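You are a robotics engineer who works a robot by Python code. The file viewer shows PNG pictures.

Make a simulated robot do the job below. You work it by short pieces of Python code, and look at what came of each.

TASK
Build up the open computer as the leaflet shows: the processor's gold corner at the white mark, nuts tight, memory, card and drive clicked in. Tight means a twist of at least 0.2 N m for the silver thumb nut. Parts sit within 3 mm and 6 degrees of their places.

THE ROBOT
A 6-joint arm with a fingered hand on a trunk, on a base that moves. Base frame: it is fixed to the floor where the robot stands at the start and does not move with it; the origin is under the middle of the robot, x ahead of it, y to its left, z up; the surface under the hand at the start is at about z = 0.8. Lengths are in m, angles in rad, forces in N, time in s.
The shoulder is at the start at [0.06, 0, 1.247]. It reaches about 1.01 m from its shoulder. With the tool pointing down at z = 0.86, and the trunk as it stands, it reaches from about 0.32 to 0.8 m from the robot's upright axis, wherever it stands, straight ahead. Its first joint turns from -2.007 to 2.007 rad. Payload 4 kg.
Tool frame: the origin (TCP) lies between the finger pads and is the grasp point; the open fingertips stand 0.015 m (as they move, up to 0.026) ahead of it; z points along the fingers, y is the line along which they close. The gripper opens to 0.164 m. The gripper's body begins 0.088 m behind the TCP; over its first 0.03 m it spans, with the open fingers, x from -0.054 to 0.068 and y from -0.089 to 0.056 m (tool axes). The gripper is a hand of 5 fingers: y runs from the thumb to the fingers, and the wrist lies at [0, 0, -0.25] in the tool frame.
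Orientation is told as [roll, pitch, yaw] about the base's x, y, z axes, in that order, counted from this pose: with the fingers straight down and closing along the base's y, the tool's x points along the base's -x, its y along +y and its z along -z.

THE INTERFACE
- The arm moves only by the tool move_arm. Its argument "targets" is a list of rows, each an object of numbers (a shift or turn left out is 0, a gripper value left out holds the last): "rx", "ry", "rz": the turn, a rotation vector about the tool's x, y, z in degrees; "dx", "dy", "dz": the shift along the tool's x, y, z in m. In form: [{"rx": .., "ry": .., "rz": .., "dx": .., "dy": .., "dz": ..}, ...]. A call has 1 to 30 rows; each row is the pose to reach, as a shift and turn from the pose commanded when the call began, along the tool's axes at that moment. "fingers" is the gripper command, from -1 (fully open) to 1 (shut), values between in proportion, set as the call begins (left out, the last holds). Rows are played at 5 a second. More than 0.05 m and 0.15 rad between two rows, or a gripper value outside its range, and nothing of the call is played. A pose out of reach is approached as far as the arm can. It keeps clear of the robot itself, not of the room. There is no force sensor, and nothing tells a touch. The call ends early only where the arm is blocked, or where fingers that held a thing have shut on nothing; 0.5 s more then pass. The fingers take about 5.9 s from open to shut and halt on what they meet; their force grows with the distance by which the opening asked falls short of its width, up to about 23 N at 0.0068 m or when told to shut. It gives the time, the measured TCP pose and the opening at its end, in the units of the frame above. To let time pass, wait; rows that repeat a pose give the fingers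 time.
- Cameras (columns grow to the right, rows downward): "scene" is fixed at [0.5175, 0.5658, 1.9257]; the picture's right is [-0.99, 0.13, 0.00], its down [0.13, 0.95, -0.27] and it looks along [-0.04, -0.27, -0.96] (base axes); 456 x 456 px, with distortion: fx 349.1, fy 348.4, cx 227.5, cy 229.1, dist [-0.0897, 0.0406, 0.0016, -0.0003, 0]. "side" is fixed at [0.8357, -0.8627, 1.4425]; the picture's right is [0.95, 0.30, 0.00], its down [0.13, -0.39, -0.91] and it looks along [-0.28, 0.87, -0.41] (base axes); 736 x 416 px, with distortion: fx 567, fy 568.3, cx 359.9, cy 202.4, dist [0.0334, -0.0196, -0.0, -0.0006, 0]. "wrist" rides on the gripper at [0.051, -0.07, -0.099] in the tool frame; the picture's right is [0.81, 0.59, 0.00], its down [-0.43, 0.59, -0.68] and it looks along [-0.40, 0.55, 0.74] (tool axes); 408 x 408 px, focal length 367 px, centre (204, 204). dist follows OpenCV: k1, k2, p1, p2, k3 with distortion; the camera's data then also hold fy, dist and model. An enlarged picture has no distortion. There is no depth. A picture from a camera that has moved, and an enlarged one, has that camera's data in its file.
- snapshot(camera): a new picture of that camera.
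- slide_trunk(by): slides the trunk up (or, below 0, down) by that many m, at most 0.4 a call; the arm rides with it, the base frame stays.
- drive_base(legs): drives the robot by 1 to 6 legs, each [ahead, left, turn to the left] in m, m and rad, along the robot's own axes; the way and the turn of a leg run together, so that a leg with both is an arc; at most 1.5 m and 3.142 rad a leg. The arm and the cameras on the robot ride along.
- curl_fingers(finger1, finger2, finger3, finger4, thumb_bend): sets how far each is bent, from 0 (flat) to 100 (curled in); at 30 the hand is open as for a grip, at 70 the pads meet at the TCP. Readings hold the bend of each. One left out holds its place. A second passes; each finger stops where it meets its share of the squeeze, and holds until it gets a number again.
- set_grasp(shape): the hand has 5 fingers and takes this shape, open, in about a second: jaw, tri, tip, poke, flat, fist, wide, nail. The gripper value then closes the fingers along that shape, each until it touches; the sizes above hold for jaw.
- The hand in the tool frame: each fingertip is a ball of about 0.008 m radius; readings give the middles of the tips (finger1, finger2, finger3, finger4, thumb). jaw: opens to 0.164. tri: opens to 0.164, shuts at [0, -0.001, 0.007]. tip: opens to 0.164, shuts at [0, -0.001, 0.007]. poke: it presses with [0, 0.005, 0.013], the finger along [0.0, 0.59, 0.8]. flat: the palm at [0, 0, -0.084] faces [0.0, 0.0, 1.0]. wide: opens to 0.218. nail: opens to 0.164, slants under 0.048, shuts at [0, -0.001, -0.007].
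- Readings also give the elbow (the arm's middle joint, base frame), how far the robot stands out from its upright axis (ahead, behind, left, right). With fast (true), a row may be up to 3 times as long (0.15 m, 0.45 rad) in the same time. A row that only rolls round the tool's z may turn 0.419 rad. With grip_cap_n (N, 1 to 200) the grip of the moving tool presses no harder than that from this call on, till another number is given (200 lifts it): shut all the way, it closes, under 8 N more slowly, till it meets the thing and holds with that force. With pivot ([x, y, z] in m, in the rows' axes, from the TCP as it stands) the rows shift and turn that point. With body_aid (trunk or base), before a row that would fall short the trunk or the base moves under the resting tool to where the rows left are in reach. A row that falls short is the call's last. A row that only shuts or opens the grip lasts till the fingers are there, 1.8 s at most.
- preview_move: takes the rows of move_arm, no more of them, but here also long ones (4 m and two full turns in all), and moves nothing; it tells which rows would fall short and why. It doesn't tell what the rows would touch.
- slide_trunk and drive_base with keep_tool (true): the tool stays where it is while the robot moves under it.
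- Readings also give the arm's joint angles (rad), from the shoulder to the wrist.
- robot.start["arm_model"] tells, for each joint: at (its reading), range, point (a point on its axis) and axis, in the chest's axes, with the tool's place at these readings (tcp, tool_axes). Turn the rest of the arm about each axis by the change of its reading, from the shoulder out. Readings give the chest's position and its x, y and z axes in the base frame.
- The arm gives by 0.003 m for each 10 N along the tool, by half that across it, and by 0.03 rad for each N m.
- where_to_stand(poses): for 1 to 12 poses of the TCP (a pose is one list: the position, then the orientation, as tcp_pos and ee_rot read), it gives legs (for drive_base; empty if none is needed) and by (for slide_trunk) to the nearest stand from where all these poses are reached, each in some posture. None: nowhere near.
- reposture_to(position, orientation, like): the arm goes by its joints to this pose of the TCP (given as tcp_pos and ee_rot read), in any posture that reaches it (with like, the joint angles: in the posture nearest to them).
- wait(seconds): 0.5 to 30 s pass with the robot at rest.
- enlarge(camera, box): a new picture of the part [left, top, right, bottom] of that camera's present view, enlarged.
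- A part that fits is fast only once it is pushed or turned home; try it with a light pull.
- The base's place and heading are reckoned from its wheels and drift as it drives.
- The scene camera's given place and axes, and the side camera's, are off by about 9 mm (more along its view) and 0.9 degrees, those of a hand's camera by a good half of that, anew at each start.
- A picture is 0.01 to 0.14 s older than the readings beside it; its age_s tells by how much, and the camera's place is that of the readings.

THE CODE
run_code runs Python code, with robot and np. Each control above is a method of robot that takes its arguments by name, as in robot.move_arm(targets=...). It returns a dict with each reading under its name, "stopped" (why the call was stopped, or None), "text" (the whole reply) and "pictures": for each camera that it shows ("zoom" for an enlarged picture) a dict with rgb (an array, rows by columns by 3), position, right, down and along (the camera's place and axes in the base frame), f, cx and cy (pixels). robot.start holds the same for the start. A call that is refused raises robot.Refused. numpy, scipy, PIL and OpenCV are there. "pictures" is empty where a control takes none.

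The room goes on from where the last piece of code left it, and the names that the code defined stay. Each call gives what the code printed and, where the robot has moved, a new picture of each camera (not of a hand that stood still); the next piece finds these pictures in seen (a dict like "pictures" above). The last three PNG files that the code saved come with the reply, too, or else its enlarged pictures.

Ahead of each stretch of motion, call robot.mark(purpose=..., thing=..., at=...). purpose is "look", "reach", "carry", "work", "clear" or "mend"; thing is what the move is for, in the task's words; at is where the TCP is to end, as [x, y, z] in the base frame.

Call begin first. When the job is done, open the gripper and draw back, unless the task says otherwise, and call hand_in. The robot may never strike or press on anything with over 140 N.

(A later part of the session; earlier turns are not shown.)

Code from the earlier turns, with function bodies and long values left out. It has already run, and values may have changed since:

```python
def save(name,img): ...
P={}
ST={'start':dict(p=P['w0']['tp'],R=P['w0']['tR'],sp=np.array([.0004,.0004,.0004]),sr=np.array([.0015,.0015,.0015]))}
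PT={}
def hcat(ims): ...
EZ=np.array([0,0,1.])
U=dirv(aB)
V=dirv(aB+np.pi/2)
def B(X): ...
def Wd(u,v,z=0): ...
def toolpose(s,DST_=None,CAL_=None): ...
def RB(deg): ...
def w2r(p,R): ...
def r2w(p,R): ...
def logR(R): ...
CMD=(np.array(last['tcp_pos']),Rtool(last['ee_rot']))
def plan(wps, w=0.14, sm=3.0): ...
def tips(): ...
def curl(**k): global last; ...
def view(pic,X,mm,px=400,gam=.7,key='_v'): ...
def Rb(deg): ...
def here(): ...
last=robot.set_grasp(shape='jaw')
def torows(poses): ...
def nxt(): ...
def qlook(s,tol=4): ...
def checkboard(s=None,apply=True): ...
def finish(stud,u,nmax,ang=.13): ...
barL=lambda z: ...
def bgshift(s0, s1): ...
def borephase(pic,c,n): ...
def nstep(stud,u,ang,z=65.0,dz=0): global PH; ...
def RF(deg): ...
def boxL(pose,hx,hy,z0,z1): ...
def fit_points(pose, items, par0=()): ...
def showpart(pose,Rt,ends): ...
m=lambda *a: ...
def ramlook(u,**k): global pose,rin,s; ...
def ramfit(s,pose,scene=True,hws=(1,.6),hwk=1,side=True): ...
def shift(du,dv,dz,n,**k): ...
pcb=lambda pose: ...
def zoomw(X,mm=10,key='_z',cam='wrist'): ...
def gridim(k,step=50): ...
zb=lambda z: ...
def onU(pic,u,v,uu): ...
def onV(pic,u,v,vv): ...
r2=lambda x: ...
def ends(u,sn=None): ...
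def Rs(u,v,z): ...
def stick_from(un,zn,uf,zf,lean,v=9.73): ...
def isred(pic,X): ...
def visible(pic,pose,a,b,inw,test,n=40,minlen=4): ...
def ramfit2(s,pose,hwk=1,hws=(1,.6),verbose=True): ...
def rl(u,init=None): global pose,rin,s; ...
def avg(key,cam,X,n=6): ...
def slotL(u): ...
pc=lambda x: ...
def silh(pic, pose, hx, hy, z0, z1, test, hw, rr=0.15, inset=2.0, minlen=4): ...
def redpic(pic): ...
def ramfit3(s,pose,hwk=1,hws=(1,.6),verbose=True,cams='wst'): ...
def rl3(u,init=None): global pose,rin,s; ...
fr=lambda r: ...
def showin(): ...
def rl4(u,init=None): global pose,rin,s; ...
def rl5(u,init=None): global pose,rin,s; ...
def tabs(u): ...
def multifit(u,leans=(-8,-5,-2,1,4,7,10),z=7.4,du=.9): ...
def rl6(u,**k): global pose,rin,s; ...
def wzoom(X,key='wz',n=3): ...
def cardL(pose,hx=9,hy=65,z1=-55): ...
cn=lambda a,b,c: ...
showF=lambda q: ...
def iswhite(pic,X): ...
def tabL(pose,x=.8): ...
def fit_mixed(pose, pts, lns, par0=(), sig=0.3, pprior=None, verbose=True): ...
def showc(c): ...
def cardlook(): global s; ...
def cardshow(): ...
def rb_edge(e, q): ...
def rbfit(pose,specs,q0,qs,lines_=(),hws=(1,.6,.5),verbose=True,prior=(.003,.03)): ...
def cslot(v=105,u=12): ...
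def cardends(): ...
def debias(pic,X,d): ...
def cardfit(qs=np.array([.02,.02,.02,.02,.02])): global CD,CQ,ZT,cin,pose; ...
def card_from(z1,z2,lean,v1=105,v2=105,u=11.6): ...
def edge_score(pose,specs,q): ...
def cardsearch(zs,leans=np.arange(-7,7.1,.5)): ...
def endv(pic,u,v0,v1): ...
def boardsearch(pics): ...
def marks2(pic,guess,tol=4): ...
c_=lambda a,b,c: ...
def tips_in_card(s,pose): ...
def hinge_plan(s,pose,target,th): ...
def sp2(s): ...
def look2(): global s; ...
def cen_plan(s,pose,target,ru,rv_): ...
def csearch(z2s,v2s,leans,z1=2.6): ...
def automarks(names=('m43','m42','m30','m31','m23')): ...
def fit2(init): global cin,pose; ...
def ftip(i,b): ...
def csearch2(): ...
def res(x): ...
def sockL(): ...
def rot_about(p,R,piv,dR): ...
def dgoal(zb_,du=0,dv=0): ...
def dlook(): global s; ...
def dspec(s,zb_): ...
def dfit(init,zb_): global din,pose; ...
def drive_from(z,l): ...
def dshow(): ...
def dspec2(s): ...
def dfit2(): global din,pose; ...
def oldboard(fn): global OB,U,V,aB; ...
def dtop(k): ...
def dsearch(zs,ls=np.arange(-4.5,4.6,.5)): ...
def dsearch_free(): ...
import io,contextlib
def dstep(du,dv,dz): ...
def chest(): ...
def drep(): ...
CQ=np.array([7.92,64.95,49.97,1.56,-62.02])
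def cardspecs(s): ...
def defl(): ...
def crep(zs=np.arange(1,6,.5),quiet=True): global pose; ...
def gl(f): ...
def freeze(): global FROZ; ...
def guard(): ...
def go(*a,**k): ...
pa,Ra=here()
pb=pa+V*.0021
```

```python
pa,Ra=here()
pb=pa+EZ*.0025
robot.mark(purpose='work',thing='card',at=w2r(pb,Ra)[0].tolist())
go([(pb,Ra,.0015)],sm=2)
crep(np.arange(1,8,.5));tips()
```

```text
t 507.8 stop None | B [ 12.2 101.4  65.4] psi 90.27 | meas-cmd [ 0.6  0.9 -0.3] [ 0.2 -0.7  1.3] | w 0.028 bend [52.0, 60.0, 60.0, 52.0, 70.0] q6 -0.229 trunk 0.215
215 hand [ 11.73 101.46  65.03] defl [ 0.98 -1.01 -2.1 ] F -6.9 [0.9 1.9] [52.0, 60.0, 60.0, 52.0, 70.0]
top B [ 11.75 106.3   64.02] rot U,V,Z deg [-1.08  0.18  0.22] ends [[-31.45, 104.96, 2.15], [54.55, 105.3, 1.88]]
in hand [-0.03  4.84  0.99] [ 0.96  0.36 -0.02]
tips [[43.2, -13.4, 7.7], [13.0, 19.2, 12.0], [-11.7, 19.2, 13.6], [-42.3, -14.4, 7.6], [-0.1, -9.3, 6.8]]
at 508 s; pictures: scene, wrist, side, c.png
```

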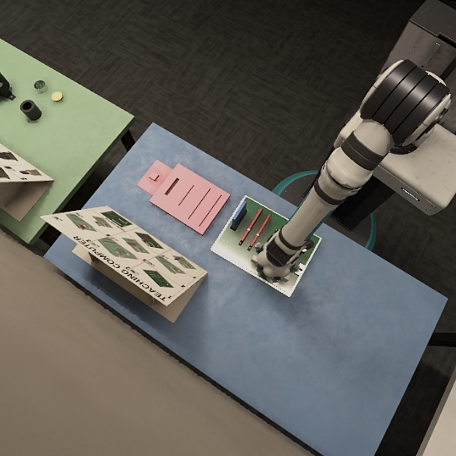

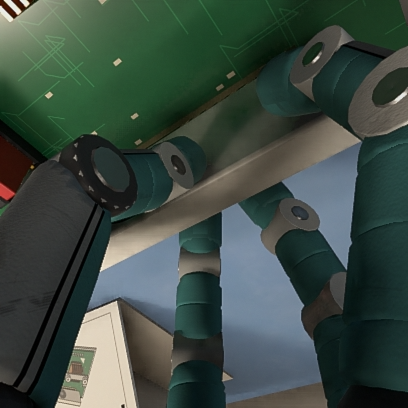

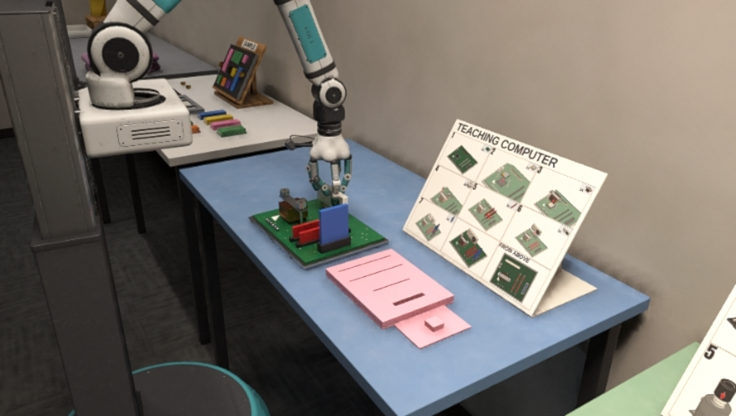

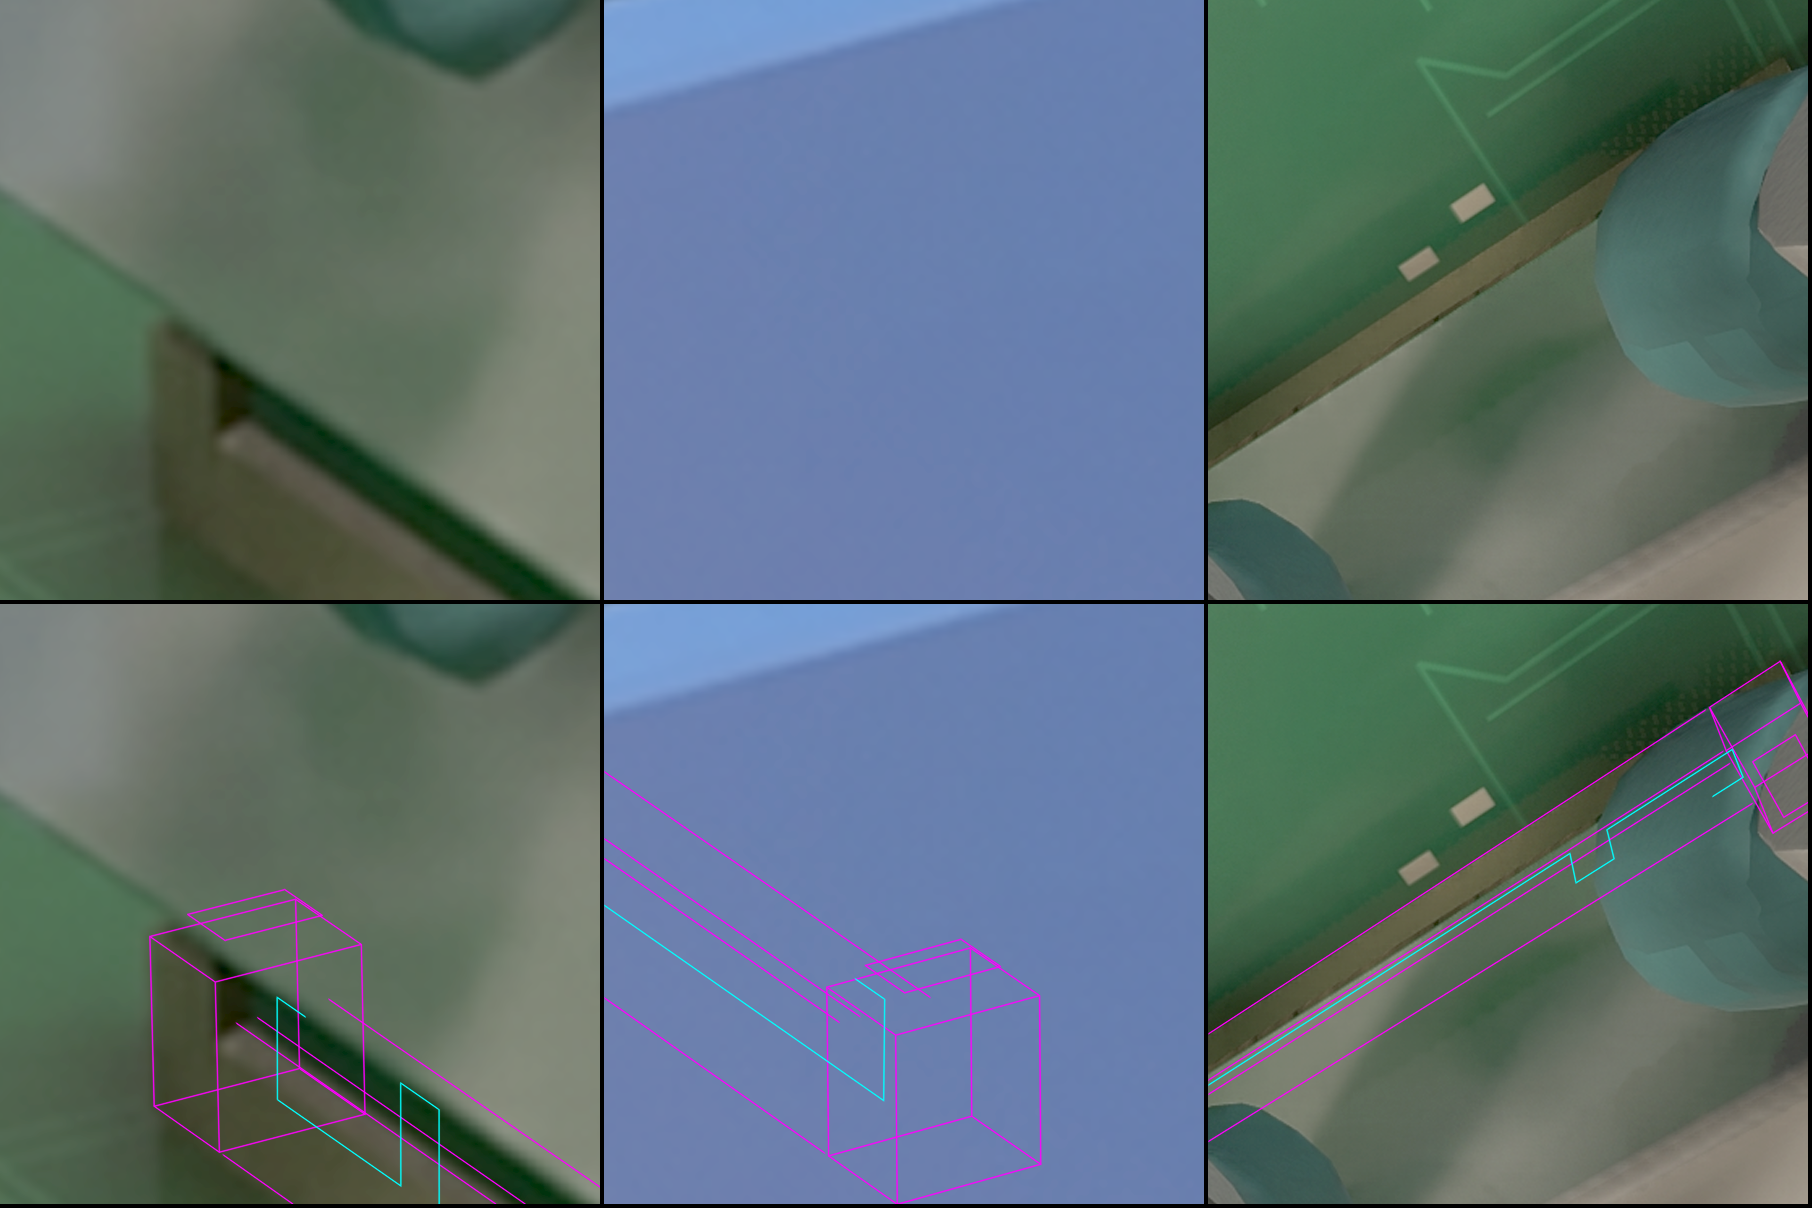

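```python
robot.mark(purpose='clear',thing='card',at=CMD[0].tolist())
curl(finger1=50,finger4=50,finger2=56,finger3=56,thumb_bend=64)
crep(np.arange(1,8,.5));tips()
for k_ in sorted([k for k in ST if k.isdigit()],key=int):
    if int(k_)>=150 and not 177<=int(k_)<=206:
        e=ST[k_];ca=np.array(e['r']['chest axes'][2][:2])*1000;dr=np.array(e['r']['tcp_pos'][:2]);dr/=np.linalg.norm(dr)
        d_=np.stack([U,V,EZ])@(w2r(*toolpose(k_))[0]-e['tc'][0])*1000
        print(k_,'off',np.round(d_,2),'chest',np.round(ca,2),'along %.2f'%(ca@dr))
```

```text
t 509.0 stop None | B [ 12.4 101.3  66.4] psi 90.27 | meas-cmd [ 0.6 -0.2  1.4] [ 0.1 -1.   1.1] | w 0.0316 bend [50.0, 53.0, 53.0, 50.0, 64.0] q6 -0.229 trunk 0.215
tips [[45.8, -14.3, 6.1], [23.1, 33.2, 9.9], [-24.2, 33.8, 11.1], [-45.3, -15.0, 7.3], [0.7, -20.1, 7.0]]
216 hand [ 12.19 100.84  66.79] defl [ 1.45 -1.62 -0.33] F -1.1 [0.6 1.6] [50.0, 53.0, 53.0, 50.0, 64.0]
top B [ 11.75 105.21  64.28] rot U,V,Z deg [-0.07  0.05  0.19] ends [[-31.31, 105.0, 2.3], [54.69, 105.28, 2.23]]
in hand [0.43 4.37 2.5 ] [-0.04  0.27  0.03]
tips [[45.8, -14.3, 6.1], [23.1, 33.2, 9.9], [-24.2, 33.8, 11.1], [-45.3, -15.0, 7.3], [0.7, -20.1, 7.0]]
150 off [-0.01  0.43  1.13] chest [1.3 0.6] along 1.39
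151 off [ 0.52 -1.53  0.64] chest [1.6 0.5] along 1.67
152 off [ 0.98 -0.18 -0.05] chest [0.8 1.7] along 1.79
153 off [ 1.25 -0.51 -0.26] chest [0.8 1.7] along 1.79
154 off [ 1.08 -0.1   1.13] chest [0.7 1.7] along 1.72
155 off [0.68 0.31 2.55] chest [0.7 1.5] along 1.58
156 off [1.1  1.37 3.32] chest [0.8 1.5] along 1.65
157 off [2.53 2.05 6.14] chest [0.5 1.1] along 1.15
158 off [3.18 2.51 7.04] chest [0.8 1.1] along 1.35
159 off [3.18 2.52 7.05] chest [0.8 1.1] along 1.35
160 off [3.02 3.83 8.58] chest [0.3 0.7] along 0.72
161 off [ 1.53 -0.59 -0.48] chest [1.2 1.7] along 2.06
162 off [ 1.61 -0.18 -1.28] chest [1.5 1.8] along 2.34
163 off [ 0.64 -0.38  1.27] chest [0.7 1.6] along 1.65
164 off [2.42 8.64 1.67] chest [2.7 3.2] along 4.18
165 off [-0.36 -0.2   4.38] chest [0.3 1.5] along 1.31
166 off [-1.46 -0.6   6.31] chest [-0.2  1.2] along 0.75
167 off [0.9  0.37 2.61] chest [0.6 1.4] along 1.43
168 off [1.43 0.04 4.6 ] chest [0.2 1.1] along 0.94
169 off [2.17 1.12 2.45] chest [1.  1.6] along 1.85
170 off [2.55 2.77 5.76] chest [0.9 1.3] along 1.56
171 off [ 0.45 -0.33 -0.59] chest [1.3 1.5] along 1.98
172 off [ 0.9  -0.87  1.77] chest [0.6 1.5] along 1.52
173 off [ 1.54 -0.89  2.5 ] chest [0.7 1.6] along 1.66
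174 off [2.09 0.82 5.87] chest [0.3 1.1] along 1.02
175 off [ 1.21 -0.39  0.36] chest [0.6 1.6] along 1.59
176 off [ 1.87 -1.04  1.71] chest [0.7 1.6] along 1.66
207 off [-0.67  0.02  2.47] chest [0.6 1.5] along 1.52
208 off [-1.81  1.34  2.58] chest [0.6 1.6] along 1.59
209 off [-1.39  1.95  2.64] chest [0.6 1.6] along 1.59
210 off [-1.39  1.95  2.63] chest [0.6 1.6] along 1.59
212 off [-1.38  0.96  1.36] chest [0.9 1.8] along 1.94
213 off [-0.84 -0.42  0.41] chest [0.8 2. ] along 2.02
214 off [-0.98 -0.68  1.12] chest [0.7 1.9] along 1.88
215 off [-0.82  0.34  0.48] chest [0.9 1.9] along 2.01
216 off [-0.36 -0.27  2.25] chest [0.6 1.6] along 1.59
at 509 s; pictures: scene, wrist, side, c.png
```

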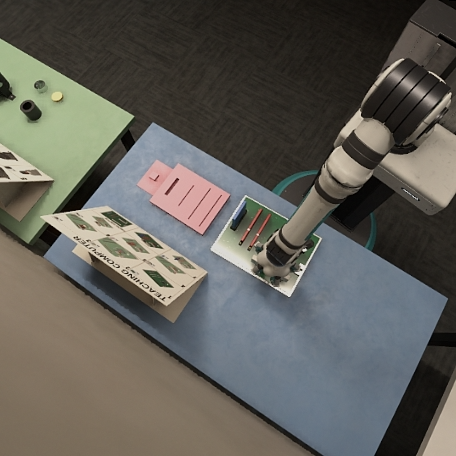

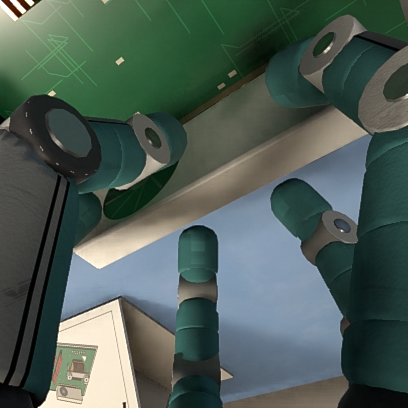

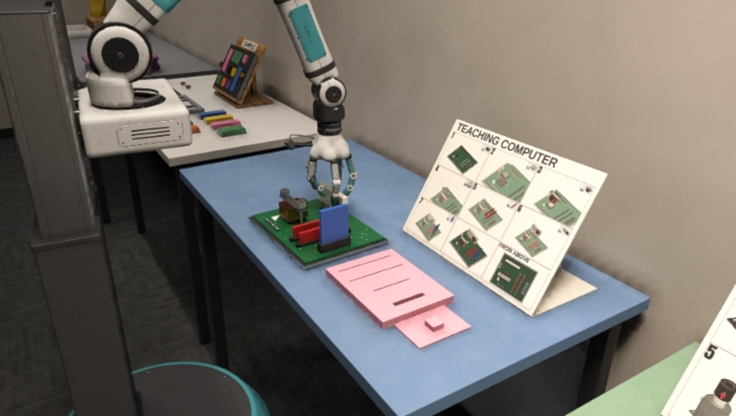

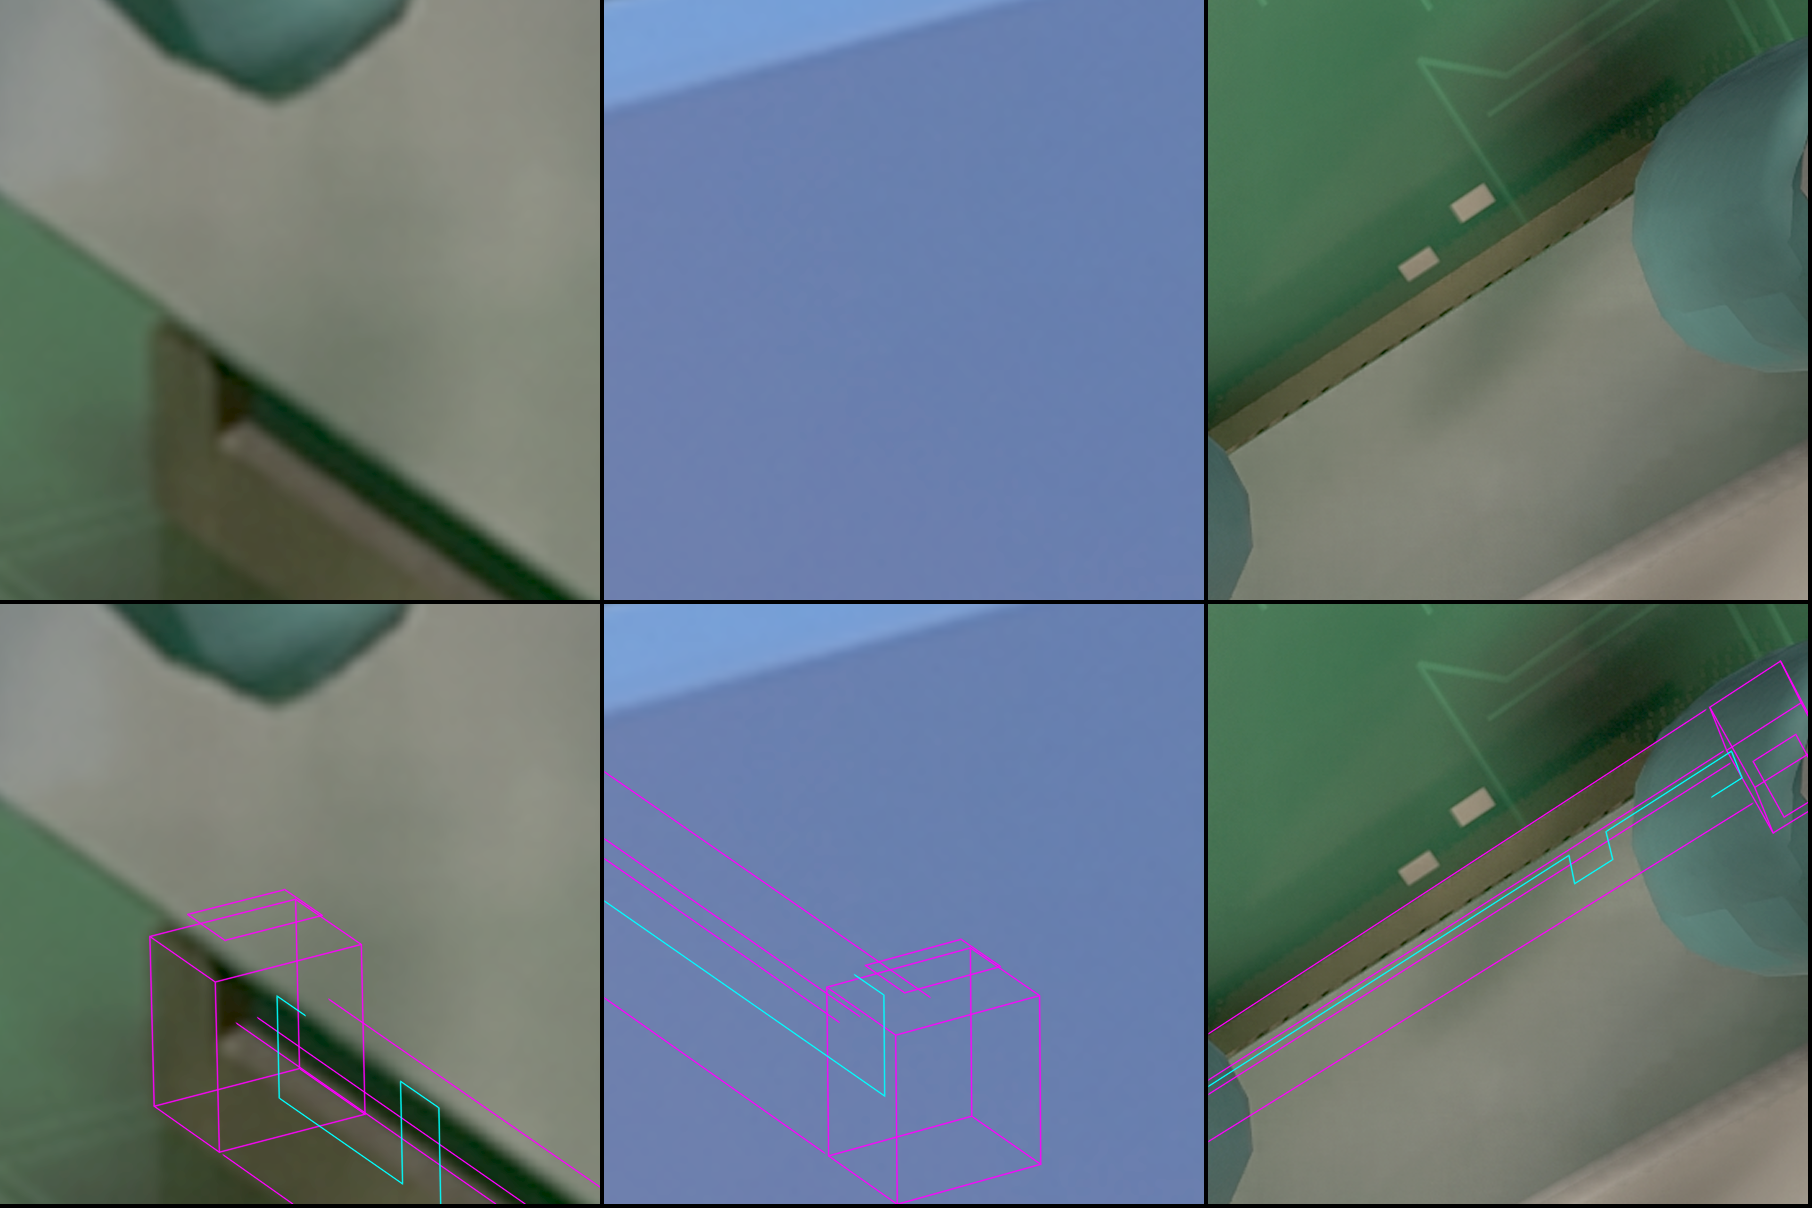

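```python
for k_ in sorted([k for k in ST if k.isdigit()],key=int):
    if 108<=int(k_)<=149:
        e=ST[k_];ca=np.array(e['r']['chest axes'][2][:2])*1000;dr=np.array(e['r']['tcp_pos'][:2]);dr/=np.linalg.norm(dr)
        d_=np.stack([U,V,EZ])@(w2r(*toolpose(k_))[0]-e['tc'][0])*1000 if 'tc' in e else np.zeros(3)
        hp=oldboard(lambda:B(toolpose(k_)[0]))
        print(k_,np.round(hp,1),'off',np.round(d_,1),'chest',np.round(ca,2),'along %.2f'%(ca@dr),e['r']['bend'],[p for p in P if p[1:]==k_ or p[2:]==k_ and not p[1].isdigit()])
```

```text
108 [102.7  11.4  29.2] off [ 0.9 -1.8  0.3] chest [0.8 1.5] along 1.52 [0.0, 66.0, 66.0, 6.0, 69.0] ['w108', 's108', 't108']
109 [101.4  20.1  40.3] off [ 0.6 -2.7 -0.4] chest [0.9 1.1] along 1.38 [54.0, 66.0, 66.0, 54.0, 67.0] ['w109', 's109', 't109']
110 [101.5  20.5  41.1] off [ 0.7 -2.3  0.5] chest [0.7 1.2] along 1.27 [58.0, 67.0, 67.0, 59.0, 69.0] ['w110', 's110', 't110']
111 [101.5  21.   38.3] off [ 1.3 -2.1  2.7] chest [0.4 1. ] along 0.91 [59.0, 68.0, 68.0, 59.0, 69.0] ['w111', 's111', 't111']
112 [100.4  21.7  38.4] off [ 1.1 -1.4  2.4] chest [0.4 0.9] along 0.85 [59.0, 68.0, 68.0, 59.0, 69.0] ['w112', 's112', 't112']
113 [100.9  20.7  40. ] off [ 1.1  0.6 -0.2] chest [1.2 1.5] along 1.85 [59.0, 68.0, 68.0, 59.0, 69.0] ['w113', 's113', 't113']
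114 [100.7  20.8  38.4] off [0.8 0.5 4.2] chest [0.6 1.3] along 1.25 [59.0, 68.0, 68.0, 59.0, 69.0] ['w114', 's114', 't114']
115 [100.6  22.4  38.2] off [ 0.1 -3.7  1.8] chest [0.2 0.6] along 0.52 [59.0, 68.0, 68.0, 60.0, 69.0] ['w115', 's115', 't115']
116 [101.4  23.1  32.9] off [ 0.1 -0.5  3.5] chest [0.3 1.1] along 0.89 [59.0, 68.0, 68.0, 59.0, 69.0] ['w116', 's116', 't116']
117 [102.2  19.7  26.3] off [ 0.6 -0.9  1.9] chest [0.5 1.3] along 1.17 [55.0, 69.0, 68.0, 55.0, 68.0] ['w117', 's117', 't117']
118 [104.1 -31.2  58.1] off [ 1.9 -1.6  0.1] chest [0.7 0.9] along 1.08 [55.0, 69.0, 69.0, 55.0, 70.0] ['w118', 's118']
119 [102.6 -32.8  48. ] off [ 2.2 -1.4  3.1] chest [0.5 0.8] along 0.86 [30.0, 69.0, 69.0, 30.0, 70.0] ['w119', 's119', 't119']
120 [100.1 -33.9  40.4] off [ 2.3 -0.5  2. ] chest [0.7 0.9] along 1.09 [30.0, 68.0, 68.0, 30.0, 70.0] ['w120', 's120', 't120']
121 [100.8 -33.9  38.9] off [ 1.  -1.5 -1.5] chest [0.8 1.1] along 1.28 [30.0, 70.0, 70.0, 30.0, 68.0] ['w121', 's121', 't121']
122 [ 99.5 -33.7  39.8] off [ 2.3 -1.4 -1.1] chest [1.  1.1] along 1.45 [30.0, 70.0, 70.0, 30.0, 68.0] ['w122', 's122', 't122']
123 [ 98.4 -33.6  43.2] off [ 1.7 -1.2  0.3] chest [0.9 0.9] along 1.25 [30.0, 67.0, 67.0, 30.0, 70.0] ['w123', 's123', 't123']
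124 [102.    8.3  55.8] off [ 1.5 -2.9 -1. ] chest [0.8 1.1] along 1.29 [66.0, 67.0, 68.0, 66.0, 70.0] ['w124', 's124', 't124']
125 [102.6   6.1  54.7] off [ 1.5 -3.   9.9] chest [-0.5  0.1] along -0.35 [67.0, 67.0, 66.0, 67.0, 71.0] ['w125', 's125', 't125']
126 [101.6  11.1  35.7] off [ 1.7 -1.5 -0.3] chest [0.9 1.1] along 1.37 [54.0, 62.0, 58.0, 54.0, 67.0] ['w126', 's126', 't126']
127 [101.   11.5  38.7] off [ 1.4 -1.1 -0.3] chest [0.8 1.1] along 1.29 [58.0, 60.0, 58.0, 58.0, 69.0] ['w127', 's127', 't127']
128 [101.   10.7  37.4] off [ 1.  -1.8  0.4] chest [0.8 1.1] along 1.29 [58.0, 60.0, 58.0, 58.0, 69.0] ['w128', 's128', 't128']
129 [101.5  14.4  37.1] off [ 1.6 -0.1  0.1] chest [0.9 1.2] along 1.43 [58.0, 62.0, 67.0, 58.0, 69.0] ['w129', 's129', 't129']
130 [101.3  13.4  38.6] off [ 0.9 -0.4 -1.2] chest [1.2 1.4] along 1.79 [58.0, 62.0, 67.0, 58.0, 69.0] ['w130', 's130', 't130']
131 [322.3  32.3  50.3] off [ 0.8 -2.5 -0.9] chest [1.4 0.6] along 1.50 [50.0, 63.0, 63.0, 50.0, 66.0] ['w131', 's131', 't131']
132 [319.2  32.5  31.6] off [ 0.3 -2.4  0.5] chest [1.2 0.7] along 1.34 [58.0, 67.0, 67.0, 58.0, 69.0] ['w132', 's132', 't132']
133 [134.1  10.5  51.7] off [ 1.1 -2.   1. ] chest [0.9 1. ] along 1.29 [58.0, 68.0, 67.0, 58.0, 69.0] ['w133', 's133', 't133']
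134 [134.7  10.6  49.1] off [ 1.3 -1.   2. ] chest [1. 1.] along 1.38 [58.0, 68.0, 67.0, 58.0, 69.0] ['w134', 's134', 't134']
135 [133.6  10.2  44.2] off [ 0.4 -0.7  0.8] chest [0.9 1.2] along 1.40 [57.0, 69.0, 68.0, 58.0, 69.0] ['w135', 's135', 't135']
136 [134.2  10.1  38.2] off [ 0.2 -0.8  2.3] chest [0.7 1.1] along 1.18 [56.0, 69.0, 69.0, 59.0, 67.0] ['w136', 's136', 't136']
137 [132.    8.2  36.5] off [-0.1 -2.7  3.4] chest [0.2 0.7] along 0.54 [60.0, 69.0, 68.0, 57.0, 69.0] ['w137', 's137', 't137']
138 [136.1   8.5  37.6] off [-0.3 -3.   1.3] chest [0.6 0.8] along 0.93 [60.0, 68.0, 67.0, 57.0, 69.0] ['w138', 's138', 't138']
139 [137.1   9.1  39.2] off [ 0.5 -2.4 -1. ] chest [1.1 0.8] along 1.36 [61.0, 68.0, 67.0, 57.0, 69.0] ['w139', 's139', 't139']
140 [136.4   8.7  41.2] off [ 0.4 -1.6 -0.4] chest [0.9 0.8] along 1.18 [61.0, 68.0, 67.0, 56.0, 69.0] ['w140', 's140', 't140']
141 [136.2   8.2  37.8] off [ 0.3 -2.1  3.9] chest [0.4 0.5] along 0.60 [61.0, 68.0, 67.0, 57.0, 69.0] ['w141', 's141', 't141']
142 [136.1   9.9  36.4] off [-0.1 -2.9  3.3] chest [0.3 0.4] along 0.46 [60.0, 68.0, 67.0, 57.0, 69.0] ['w142', 's142', 't142']
143 [135.3  27.6  63.5] off [ 0.5 -1.8  0.5] chest [0.9 1. ] along 1.30 [64.0, 66.0, 66.0, 66.0, 70.0] ['w143', 's143', 't143']
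144 [134.3  30.1  55.6] off [ 0.7 -2.2  5.6] chest [-0.7  0. ] along -0.59 [66.0, 66.0, 68.0, 66.0, 69.0] ['w144', 's144', 't144']
145 [136.7  30.3  54.7] off [ 0.9 -2.   9.2] chest [-0.7  0.1] along -0.54 [66.0, 67.0, 68.0, 67.0, 71.0] ['w145', 's145', 't145']
146 [134.6   9.8  58.7] off [ 0.9 -2.3  0.7] chest [0.9 1. ] along 1.29 [53.0, 65.0, 65.0, 53.0, 67.0] ['w146']
147 [135.1  11.1  37.1] off [ 1.5 -1.   0.8] chest [0.6 1.1] along 1.09 [58.0, 67.0, 67.0, 59.0, 69.0] ['w147', 's147', 't147']
148 [134.3  10.5  38.9] off [ 1.8 -1.6 -1.3] chest [1.1 1.2] along 1.57 [59.0, 68.0, 68.0, 61.0, 68.0] ['w148', 's148', 't148']
149 [377.5  32.7  84. ] off [ 1.  -2.   0.7] chest [1.4 0.5] along 1.46 [44.0, 61.0, 60.0, 44.0, 63.0] ['w149', 's149', 't149']
at 509 s; pictures: none, as the robot has not moved
```

```python
def refit(k_,u):
    best=None
    for lean in (-4,0,4):
        for z in (2.5,5):
            try:
                with contextlib.redirect_stdout(io.StringIO()):
                    q=ramfit3(k_,stick_from(u,z,u,z,lean),hwk=2,hws=(1,.6,.4),verbose=False);q=ramfit3(k_,q,verbose=False)
            except Exception as ex: continue
            r_=np.degrees(np.stack([U,V,EZ])@logR(q[1]@Rb(0).T));en=[B(q[0]+q[1]@np.array(e)*.001) for e in [(0,-65,-32.5),(0,65,-32.5)]]
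            row=np.r_[r_[1],en[0][0],en[0][2],en[1][0],en[1][2]]
            best=row[None] if best is None else np.vstack([best,row])
    return np.median(best,0),best.std(0)
for k_ in range(110,149):
    k_=str(k_)
    if 's'+k_ not in P or k_ in('131','132','133','134','135'): continue
    u_=102.3 if int(k_)<=130 else 134.9
    try:
        m_,sd_=oldboard(lambda:refit(k_,u_));print(k_,'lean, un, zn, uf, zf',np.round(m_,2),'sd',np.round(sd_,1))
    except Exception as ex: print(k_,ex)
```

```text
110 lean, un, zn, uf, zf [  2.95 100.8    5.87 102.53   7.  ] sd [5.1 1.8 2.  0.4 2.3]
111 lean, un, zn, uf, zf [  1.1  102.33   5.74 102.73   7.4 ] sd [4.7 1.4 2.3 1.4 2.1]
112 lean, un, zn, uf, zf [  1.08 102.34   5.66 102.58   5.99] sd [4.  1.3 1.7 0.4 3.3]
113 lean, un, zn, uf, zf [  0.85 101.94   5.84 102.49   3.59] sd [5.3 1.6 2.  1.3 3.9]
114 lean, un, zn, uf, zf [  1.75 101.25   6.27 102.4    6.35] sd [6.3 1.8 1.6 0.9 2.3]
115 lean, un, zn, uf, zf [  1.73 101.85   5.63 102.33   5.93] sd [4.2 1.4 1.8 0.3 3.1]
116 lean, un, zn, uf, zf [ -0.16 102.41   5.48 102.34   2.35] sd [0.3 0.6 0.7 0.  0.2]
117 lean, un, zn, uf, zf [  3.88 102.61   5.57 101.98   2.38] sd [5.9 0.6 0.8 1.1 1.2]
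118 lean, un, zn, uf, zf [  6.43 102.08   5.27 102.99   3.24] sd [3.9 0.  1.2 0.6 0.2]
119 lean, un, zn, uf, zf [  4.83 101.88   2.26 101.63   1.77] sd [5.8 0.8 0.8 0.5 0.5]
120 lean, un, zn, uf, zf [ -4.59 102.27   2.06 102.93   3.12] sd [4.8 0.9 0.6 0.6 1.4]
121 lean, un, zn, uf, zf [  4.72 101.86   2.21 101.33   1.57] sd [4.7 0.5 0.3 0.4 0.8]
122 lean, un, zn, uf, zf [  2.4  101.97   2.81 101.69   2.06] sd [3.8 0.5 0.2 0.2 0.7]
123 lean, un, zn, uf, zf [ -4.75 102.02   4.47 102.85   3.44] sd [5.2 0.5 2.9 0.8 0.9]
124 lean, un, zn, uf, zf [ -1.03 102.08   4.93 102.16   2.97] sd [0.9 1.8 0.7 0.5 0.1]
125 lean, un, zn, uf, zf [ -1.01 101.9    2.28 102.13   2.83] sd [0. 0. 0. 0. 0.]
126 lean, un, zn, uf, zf [  4.5  101.37   2.05 101.66   2.51] sd [4.9 0.4 0.5 0.7 0.2]
127 lean, un, zn, uf, zf [ -4.5  102.46   2.99 102.46   2.86] sd [5.2 0.2 1.1 0.8 0.2]
128 lean, un, zn, uf, zf [ -4.56 102.53   3.07 102.35   2.75] sd [6.  1.  0.3 0.8 0.3]
129 lean, un, zn, uf, zf [ -1.   102.24   3.03 102.03   2.6 ] sd [0.4 0.2 0.  0.3 0.1]
130 lean, un, zn, uf, zf [ -2.04 102.32   3.15 102.12   2.63] sd [5.2 0.3 1.4 0.9 0.3]
136 lean, un, zn, uf, zf [  2.41 135.74   7.48 134.67   6.12] sd [2.5 1.3 2.6 2.7 4.8]
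137 lean, un, zn, uf, zf [ -1.76 135.3    8.12 135.73   2.09] sd [5.4 2.2 2.3 0.9 3.6]
138 lean, un, zn, uf, zf [ -1.23 138.05   7.91 136.24   4.48] sd [10.   2.6  1.6  2.6  4.5]
139 lean, un, zn, uf, zf [ -0.44 138.05   5.91 137.08   1.66] sd [10.2  3.4  1.9  2.6  4. ]
140 lean, un, zn, uf, zf [  0.3  135.12   5.07 136.25   2.41] sd [7.9 2.  3.3 2.1 2.2]
141 lean, un, zn, uf, zf [  0.79 135.36   4.76 134.62   3.89] sd [4.8 1.  2.1 0.9 3.9]
142 lean, un, zn, uf, zf [  1.08 135.38   6.05 134.27   5.84] sd [5.2 2.4 1.4 0.8 3.5]
143 lean, un, zn, uf, zf [  0.41 135.06   6.5  134.12   7.98] sd [5.3 0.7 0.2 0.9 1. ]
144 lean, un, zn, uf, zf [ -4.33 134.7    2.48 135.3    2.82] sd [6.5 0.6 0.6 1.1 0.1]
145 lean, un, zn, uf, zf [  0.11 134.68   2.08 134.91   2.6 ] sd [0. 0. 0. 0. 0.]
147 lean, un, zn, uf, zf [  2.13 135.11   2.85 134.64   2.49] sd [0. 0. 0. 0. 0.]
148 lean, un, zn, uf, zf [  2.86 135.36   2.9  134.75   2.59] sd [4.  1.1 0.9 0.5 0.4]
at 509 s; pictures: none, as the robot has not moved
```

```python
avg('sA','side',Wd(118,-35,20),6);avg('tA','scene',Wd(118,10,20),6)
debias('sA',Wd(118,-35,10),EZ*.0005-V*.0001);debias('tA',Wd(118,10,10),(-.2*U+.2*V)*.001)
save('a.png',hcat([P[view('sA',Wd(118,-45,20),45,900,gam=.6,key='_a')]['rgb'],P[view('tA',Wd(118,10,20),85,900,gam=.7,key='_b')]['rgb']]))
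```

```text
at 509 s; pictures: a.png
```

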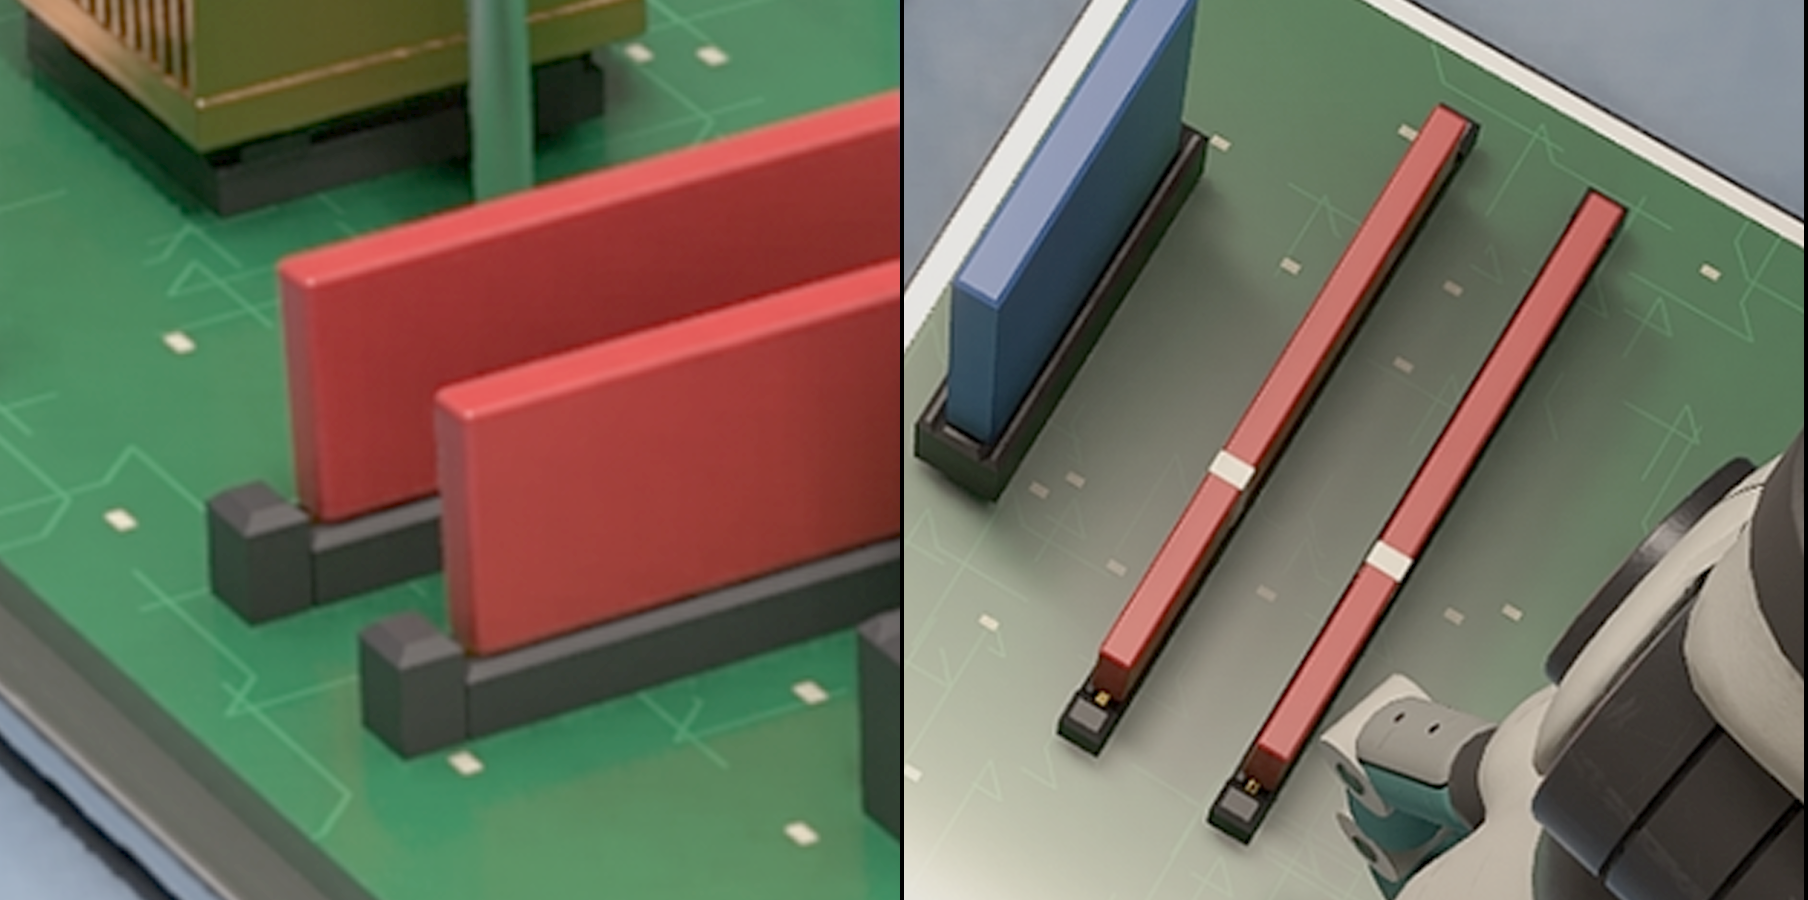

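```python
pa,Ra=here()
pe=Wd(-10,10,175);Re=RB(42)
print(np.round(w2r(pe,Re)[0],3))
wp=[(pa+EZ*.035,Ra,.012),(Wd(8,88,135),RB(78),.025),(pe,Re,.03)]
ps=plan(wp);print(len(ps));pv=robot.preview_move(targets=torows(ps));print(pv['text'][:400])
for p_,R_ in ps: print(np.round(B(r2w(p_,R_)[0]),1),end=' ')
print()
print({k:np.round(B(v),1) for k,v in PT.items() if B(v)[2]>25})
```

```text
[0.275 0.329 0.99 ]
12
every row is in reach
fingertips at the last pose, as now bent (base frame): [[0.257, 0.375, 0.984], [0.306, 0.356, 0.979], [0.309, 0.308, 0.978], [0.263, 0.283, 0.982], [0.255, 0.328, 0.982]]
[ 12.2 100.8  68.2] [ 12.2 100.8  75.3] [ 12.2 100.8  86.4] [ 11.9 100.1  98.6] [ 10.4  95.4 115.2] [  7.6  85.7 132.5] [  4.1  71.1 143.6] [  0.3  54.8 152. ] [ -3.5  38.4 160.5] [ -7.1  22.4 168.7] [ -9.5  12.  174. ] [-10.  10. 175.] 
{'r1': array([280.9,  49.7,  29.3]), 'r2': array([326. ,  48.3,  29.4]), 'studA': array([-44. ,  -0. ,  61.5]), 'studB': array([44. ,  0. , 61.5])}
at 509 s; pictures: scene, wrist, side
```

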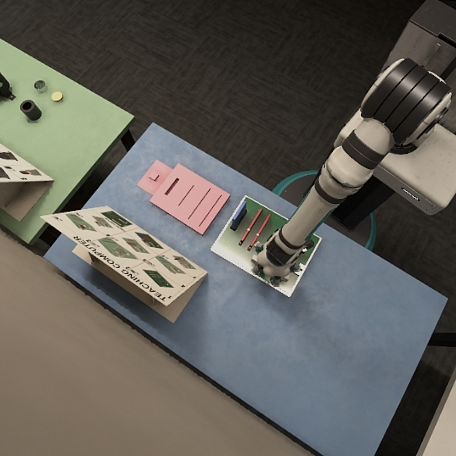

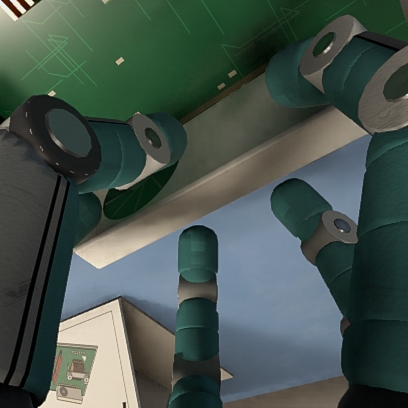

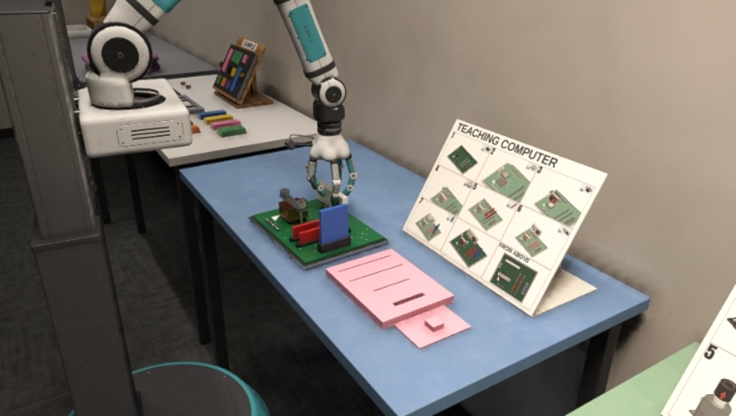

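```python
robot.mark(purpose='clear',thing='card',at=w2r(pe,Re)[0].tolist())
go([(pa+EZ*.032,Ra,.012)])
go([(Wd(8,88,135),RB(78),.02),(pe,Re,.014)],fingers=-1)
tips();print(last['grip_width'])
```

```text
t 510.5 stop None | B [ 12.6 102.   98.2] psi 90.27 | meas-cmd [ 0.4  1.1 -0.6] [-0.1 -0.3  0.9] | w 0.0316 bend [50.0, 56.0, 56.0, 50.0, 64.0] q6 -0.229 trunk 0.215
t 513.1 stop None | B [-10.   10.4 175.8] psi 41.68 | meas-cmd [-0.   0.4  0.8] [ 1.6  2.7 -5.5] | w 0.164 bend [30.0, 30.0, 29.0, 29.0, 30.0] q6 0.602 trunk 0.215
tips [[85.8, -28.0, 7.4], [53.5, 72.8, 7.5], [-53.1, 72.7, 7.7], [-86.1, -27.9, 7.0], [0.6, -90.2, 7.2]]
0.164
at 513 s; pictures: scene, wrist, side
```

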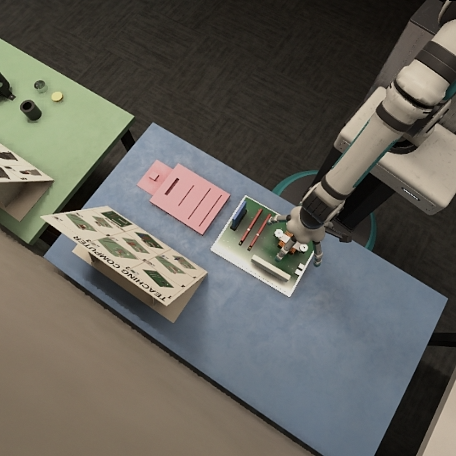

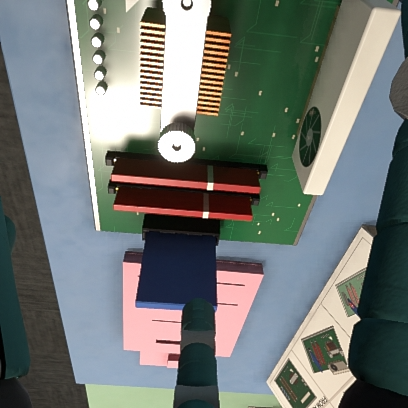

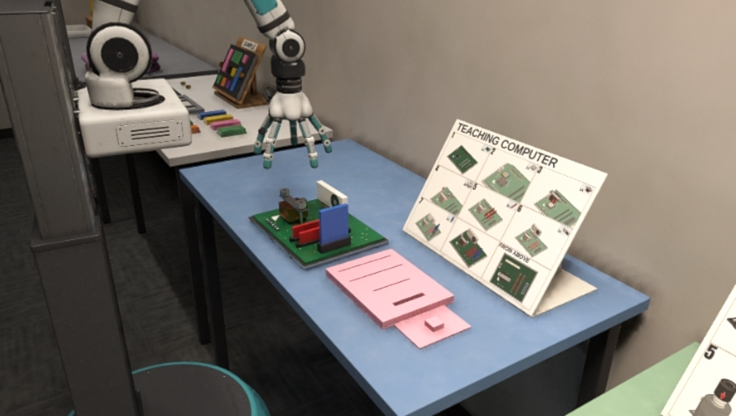

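```python
s=nxt();qlook(s)
checkboard(apply=False)
def zv(key,cam,X,mm,px=600,n=4,gam=.65):
    avg(key,cam,X,n);return P[view(key,X,mm,px,gam=gam,key='_z')]['rgb'].copy()
save('a.png',hcat([zv('sF','side',Wd(80,30,35),105,900),zv('tF','scene',Wd(60,35,25),150,900)]))
save('b.png',P['w'+s]['rgb'][::2,::2] if P['w'+s]['rgb'].shape[0]>1500 else P['w'+s]['rgb'])
```

```text
217 true B [-10.68  11.01 176.58] psi 41.85 tilt [-2.4  2.3] | true-TC [-0.51  0.54  3.77] [2.8 1.8 4. ]
['tb', 'sb'] 39 shift U,V mm, turn mrad [-0.01 -0.03  0.29] inl 0.99
board since start [-2.38 -8.78] 1.85
at 513 s; pictures: a.png, b.png
```

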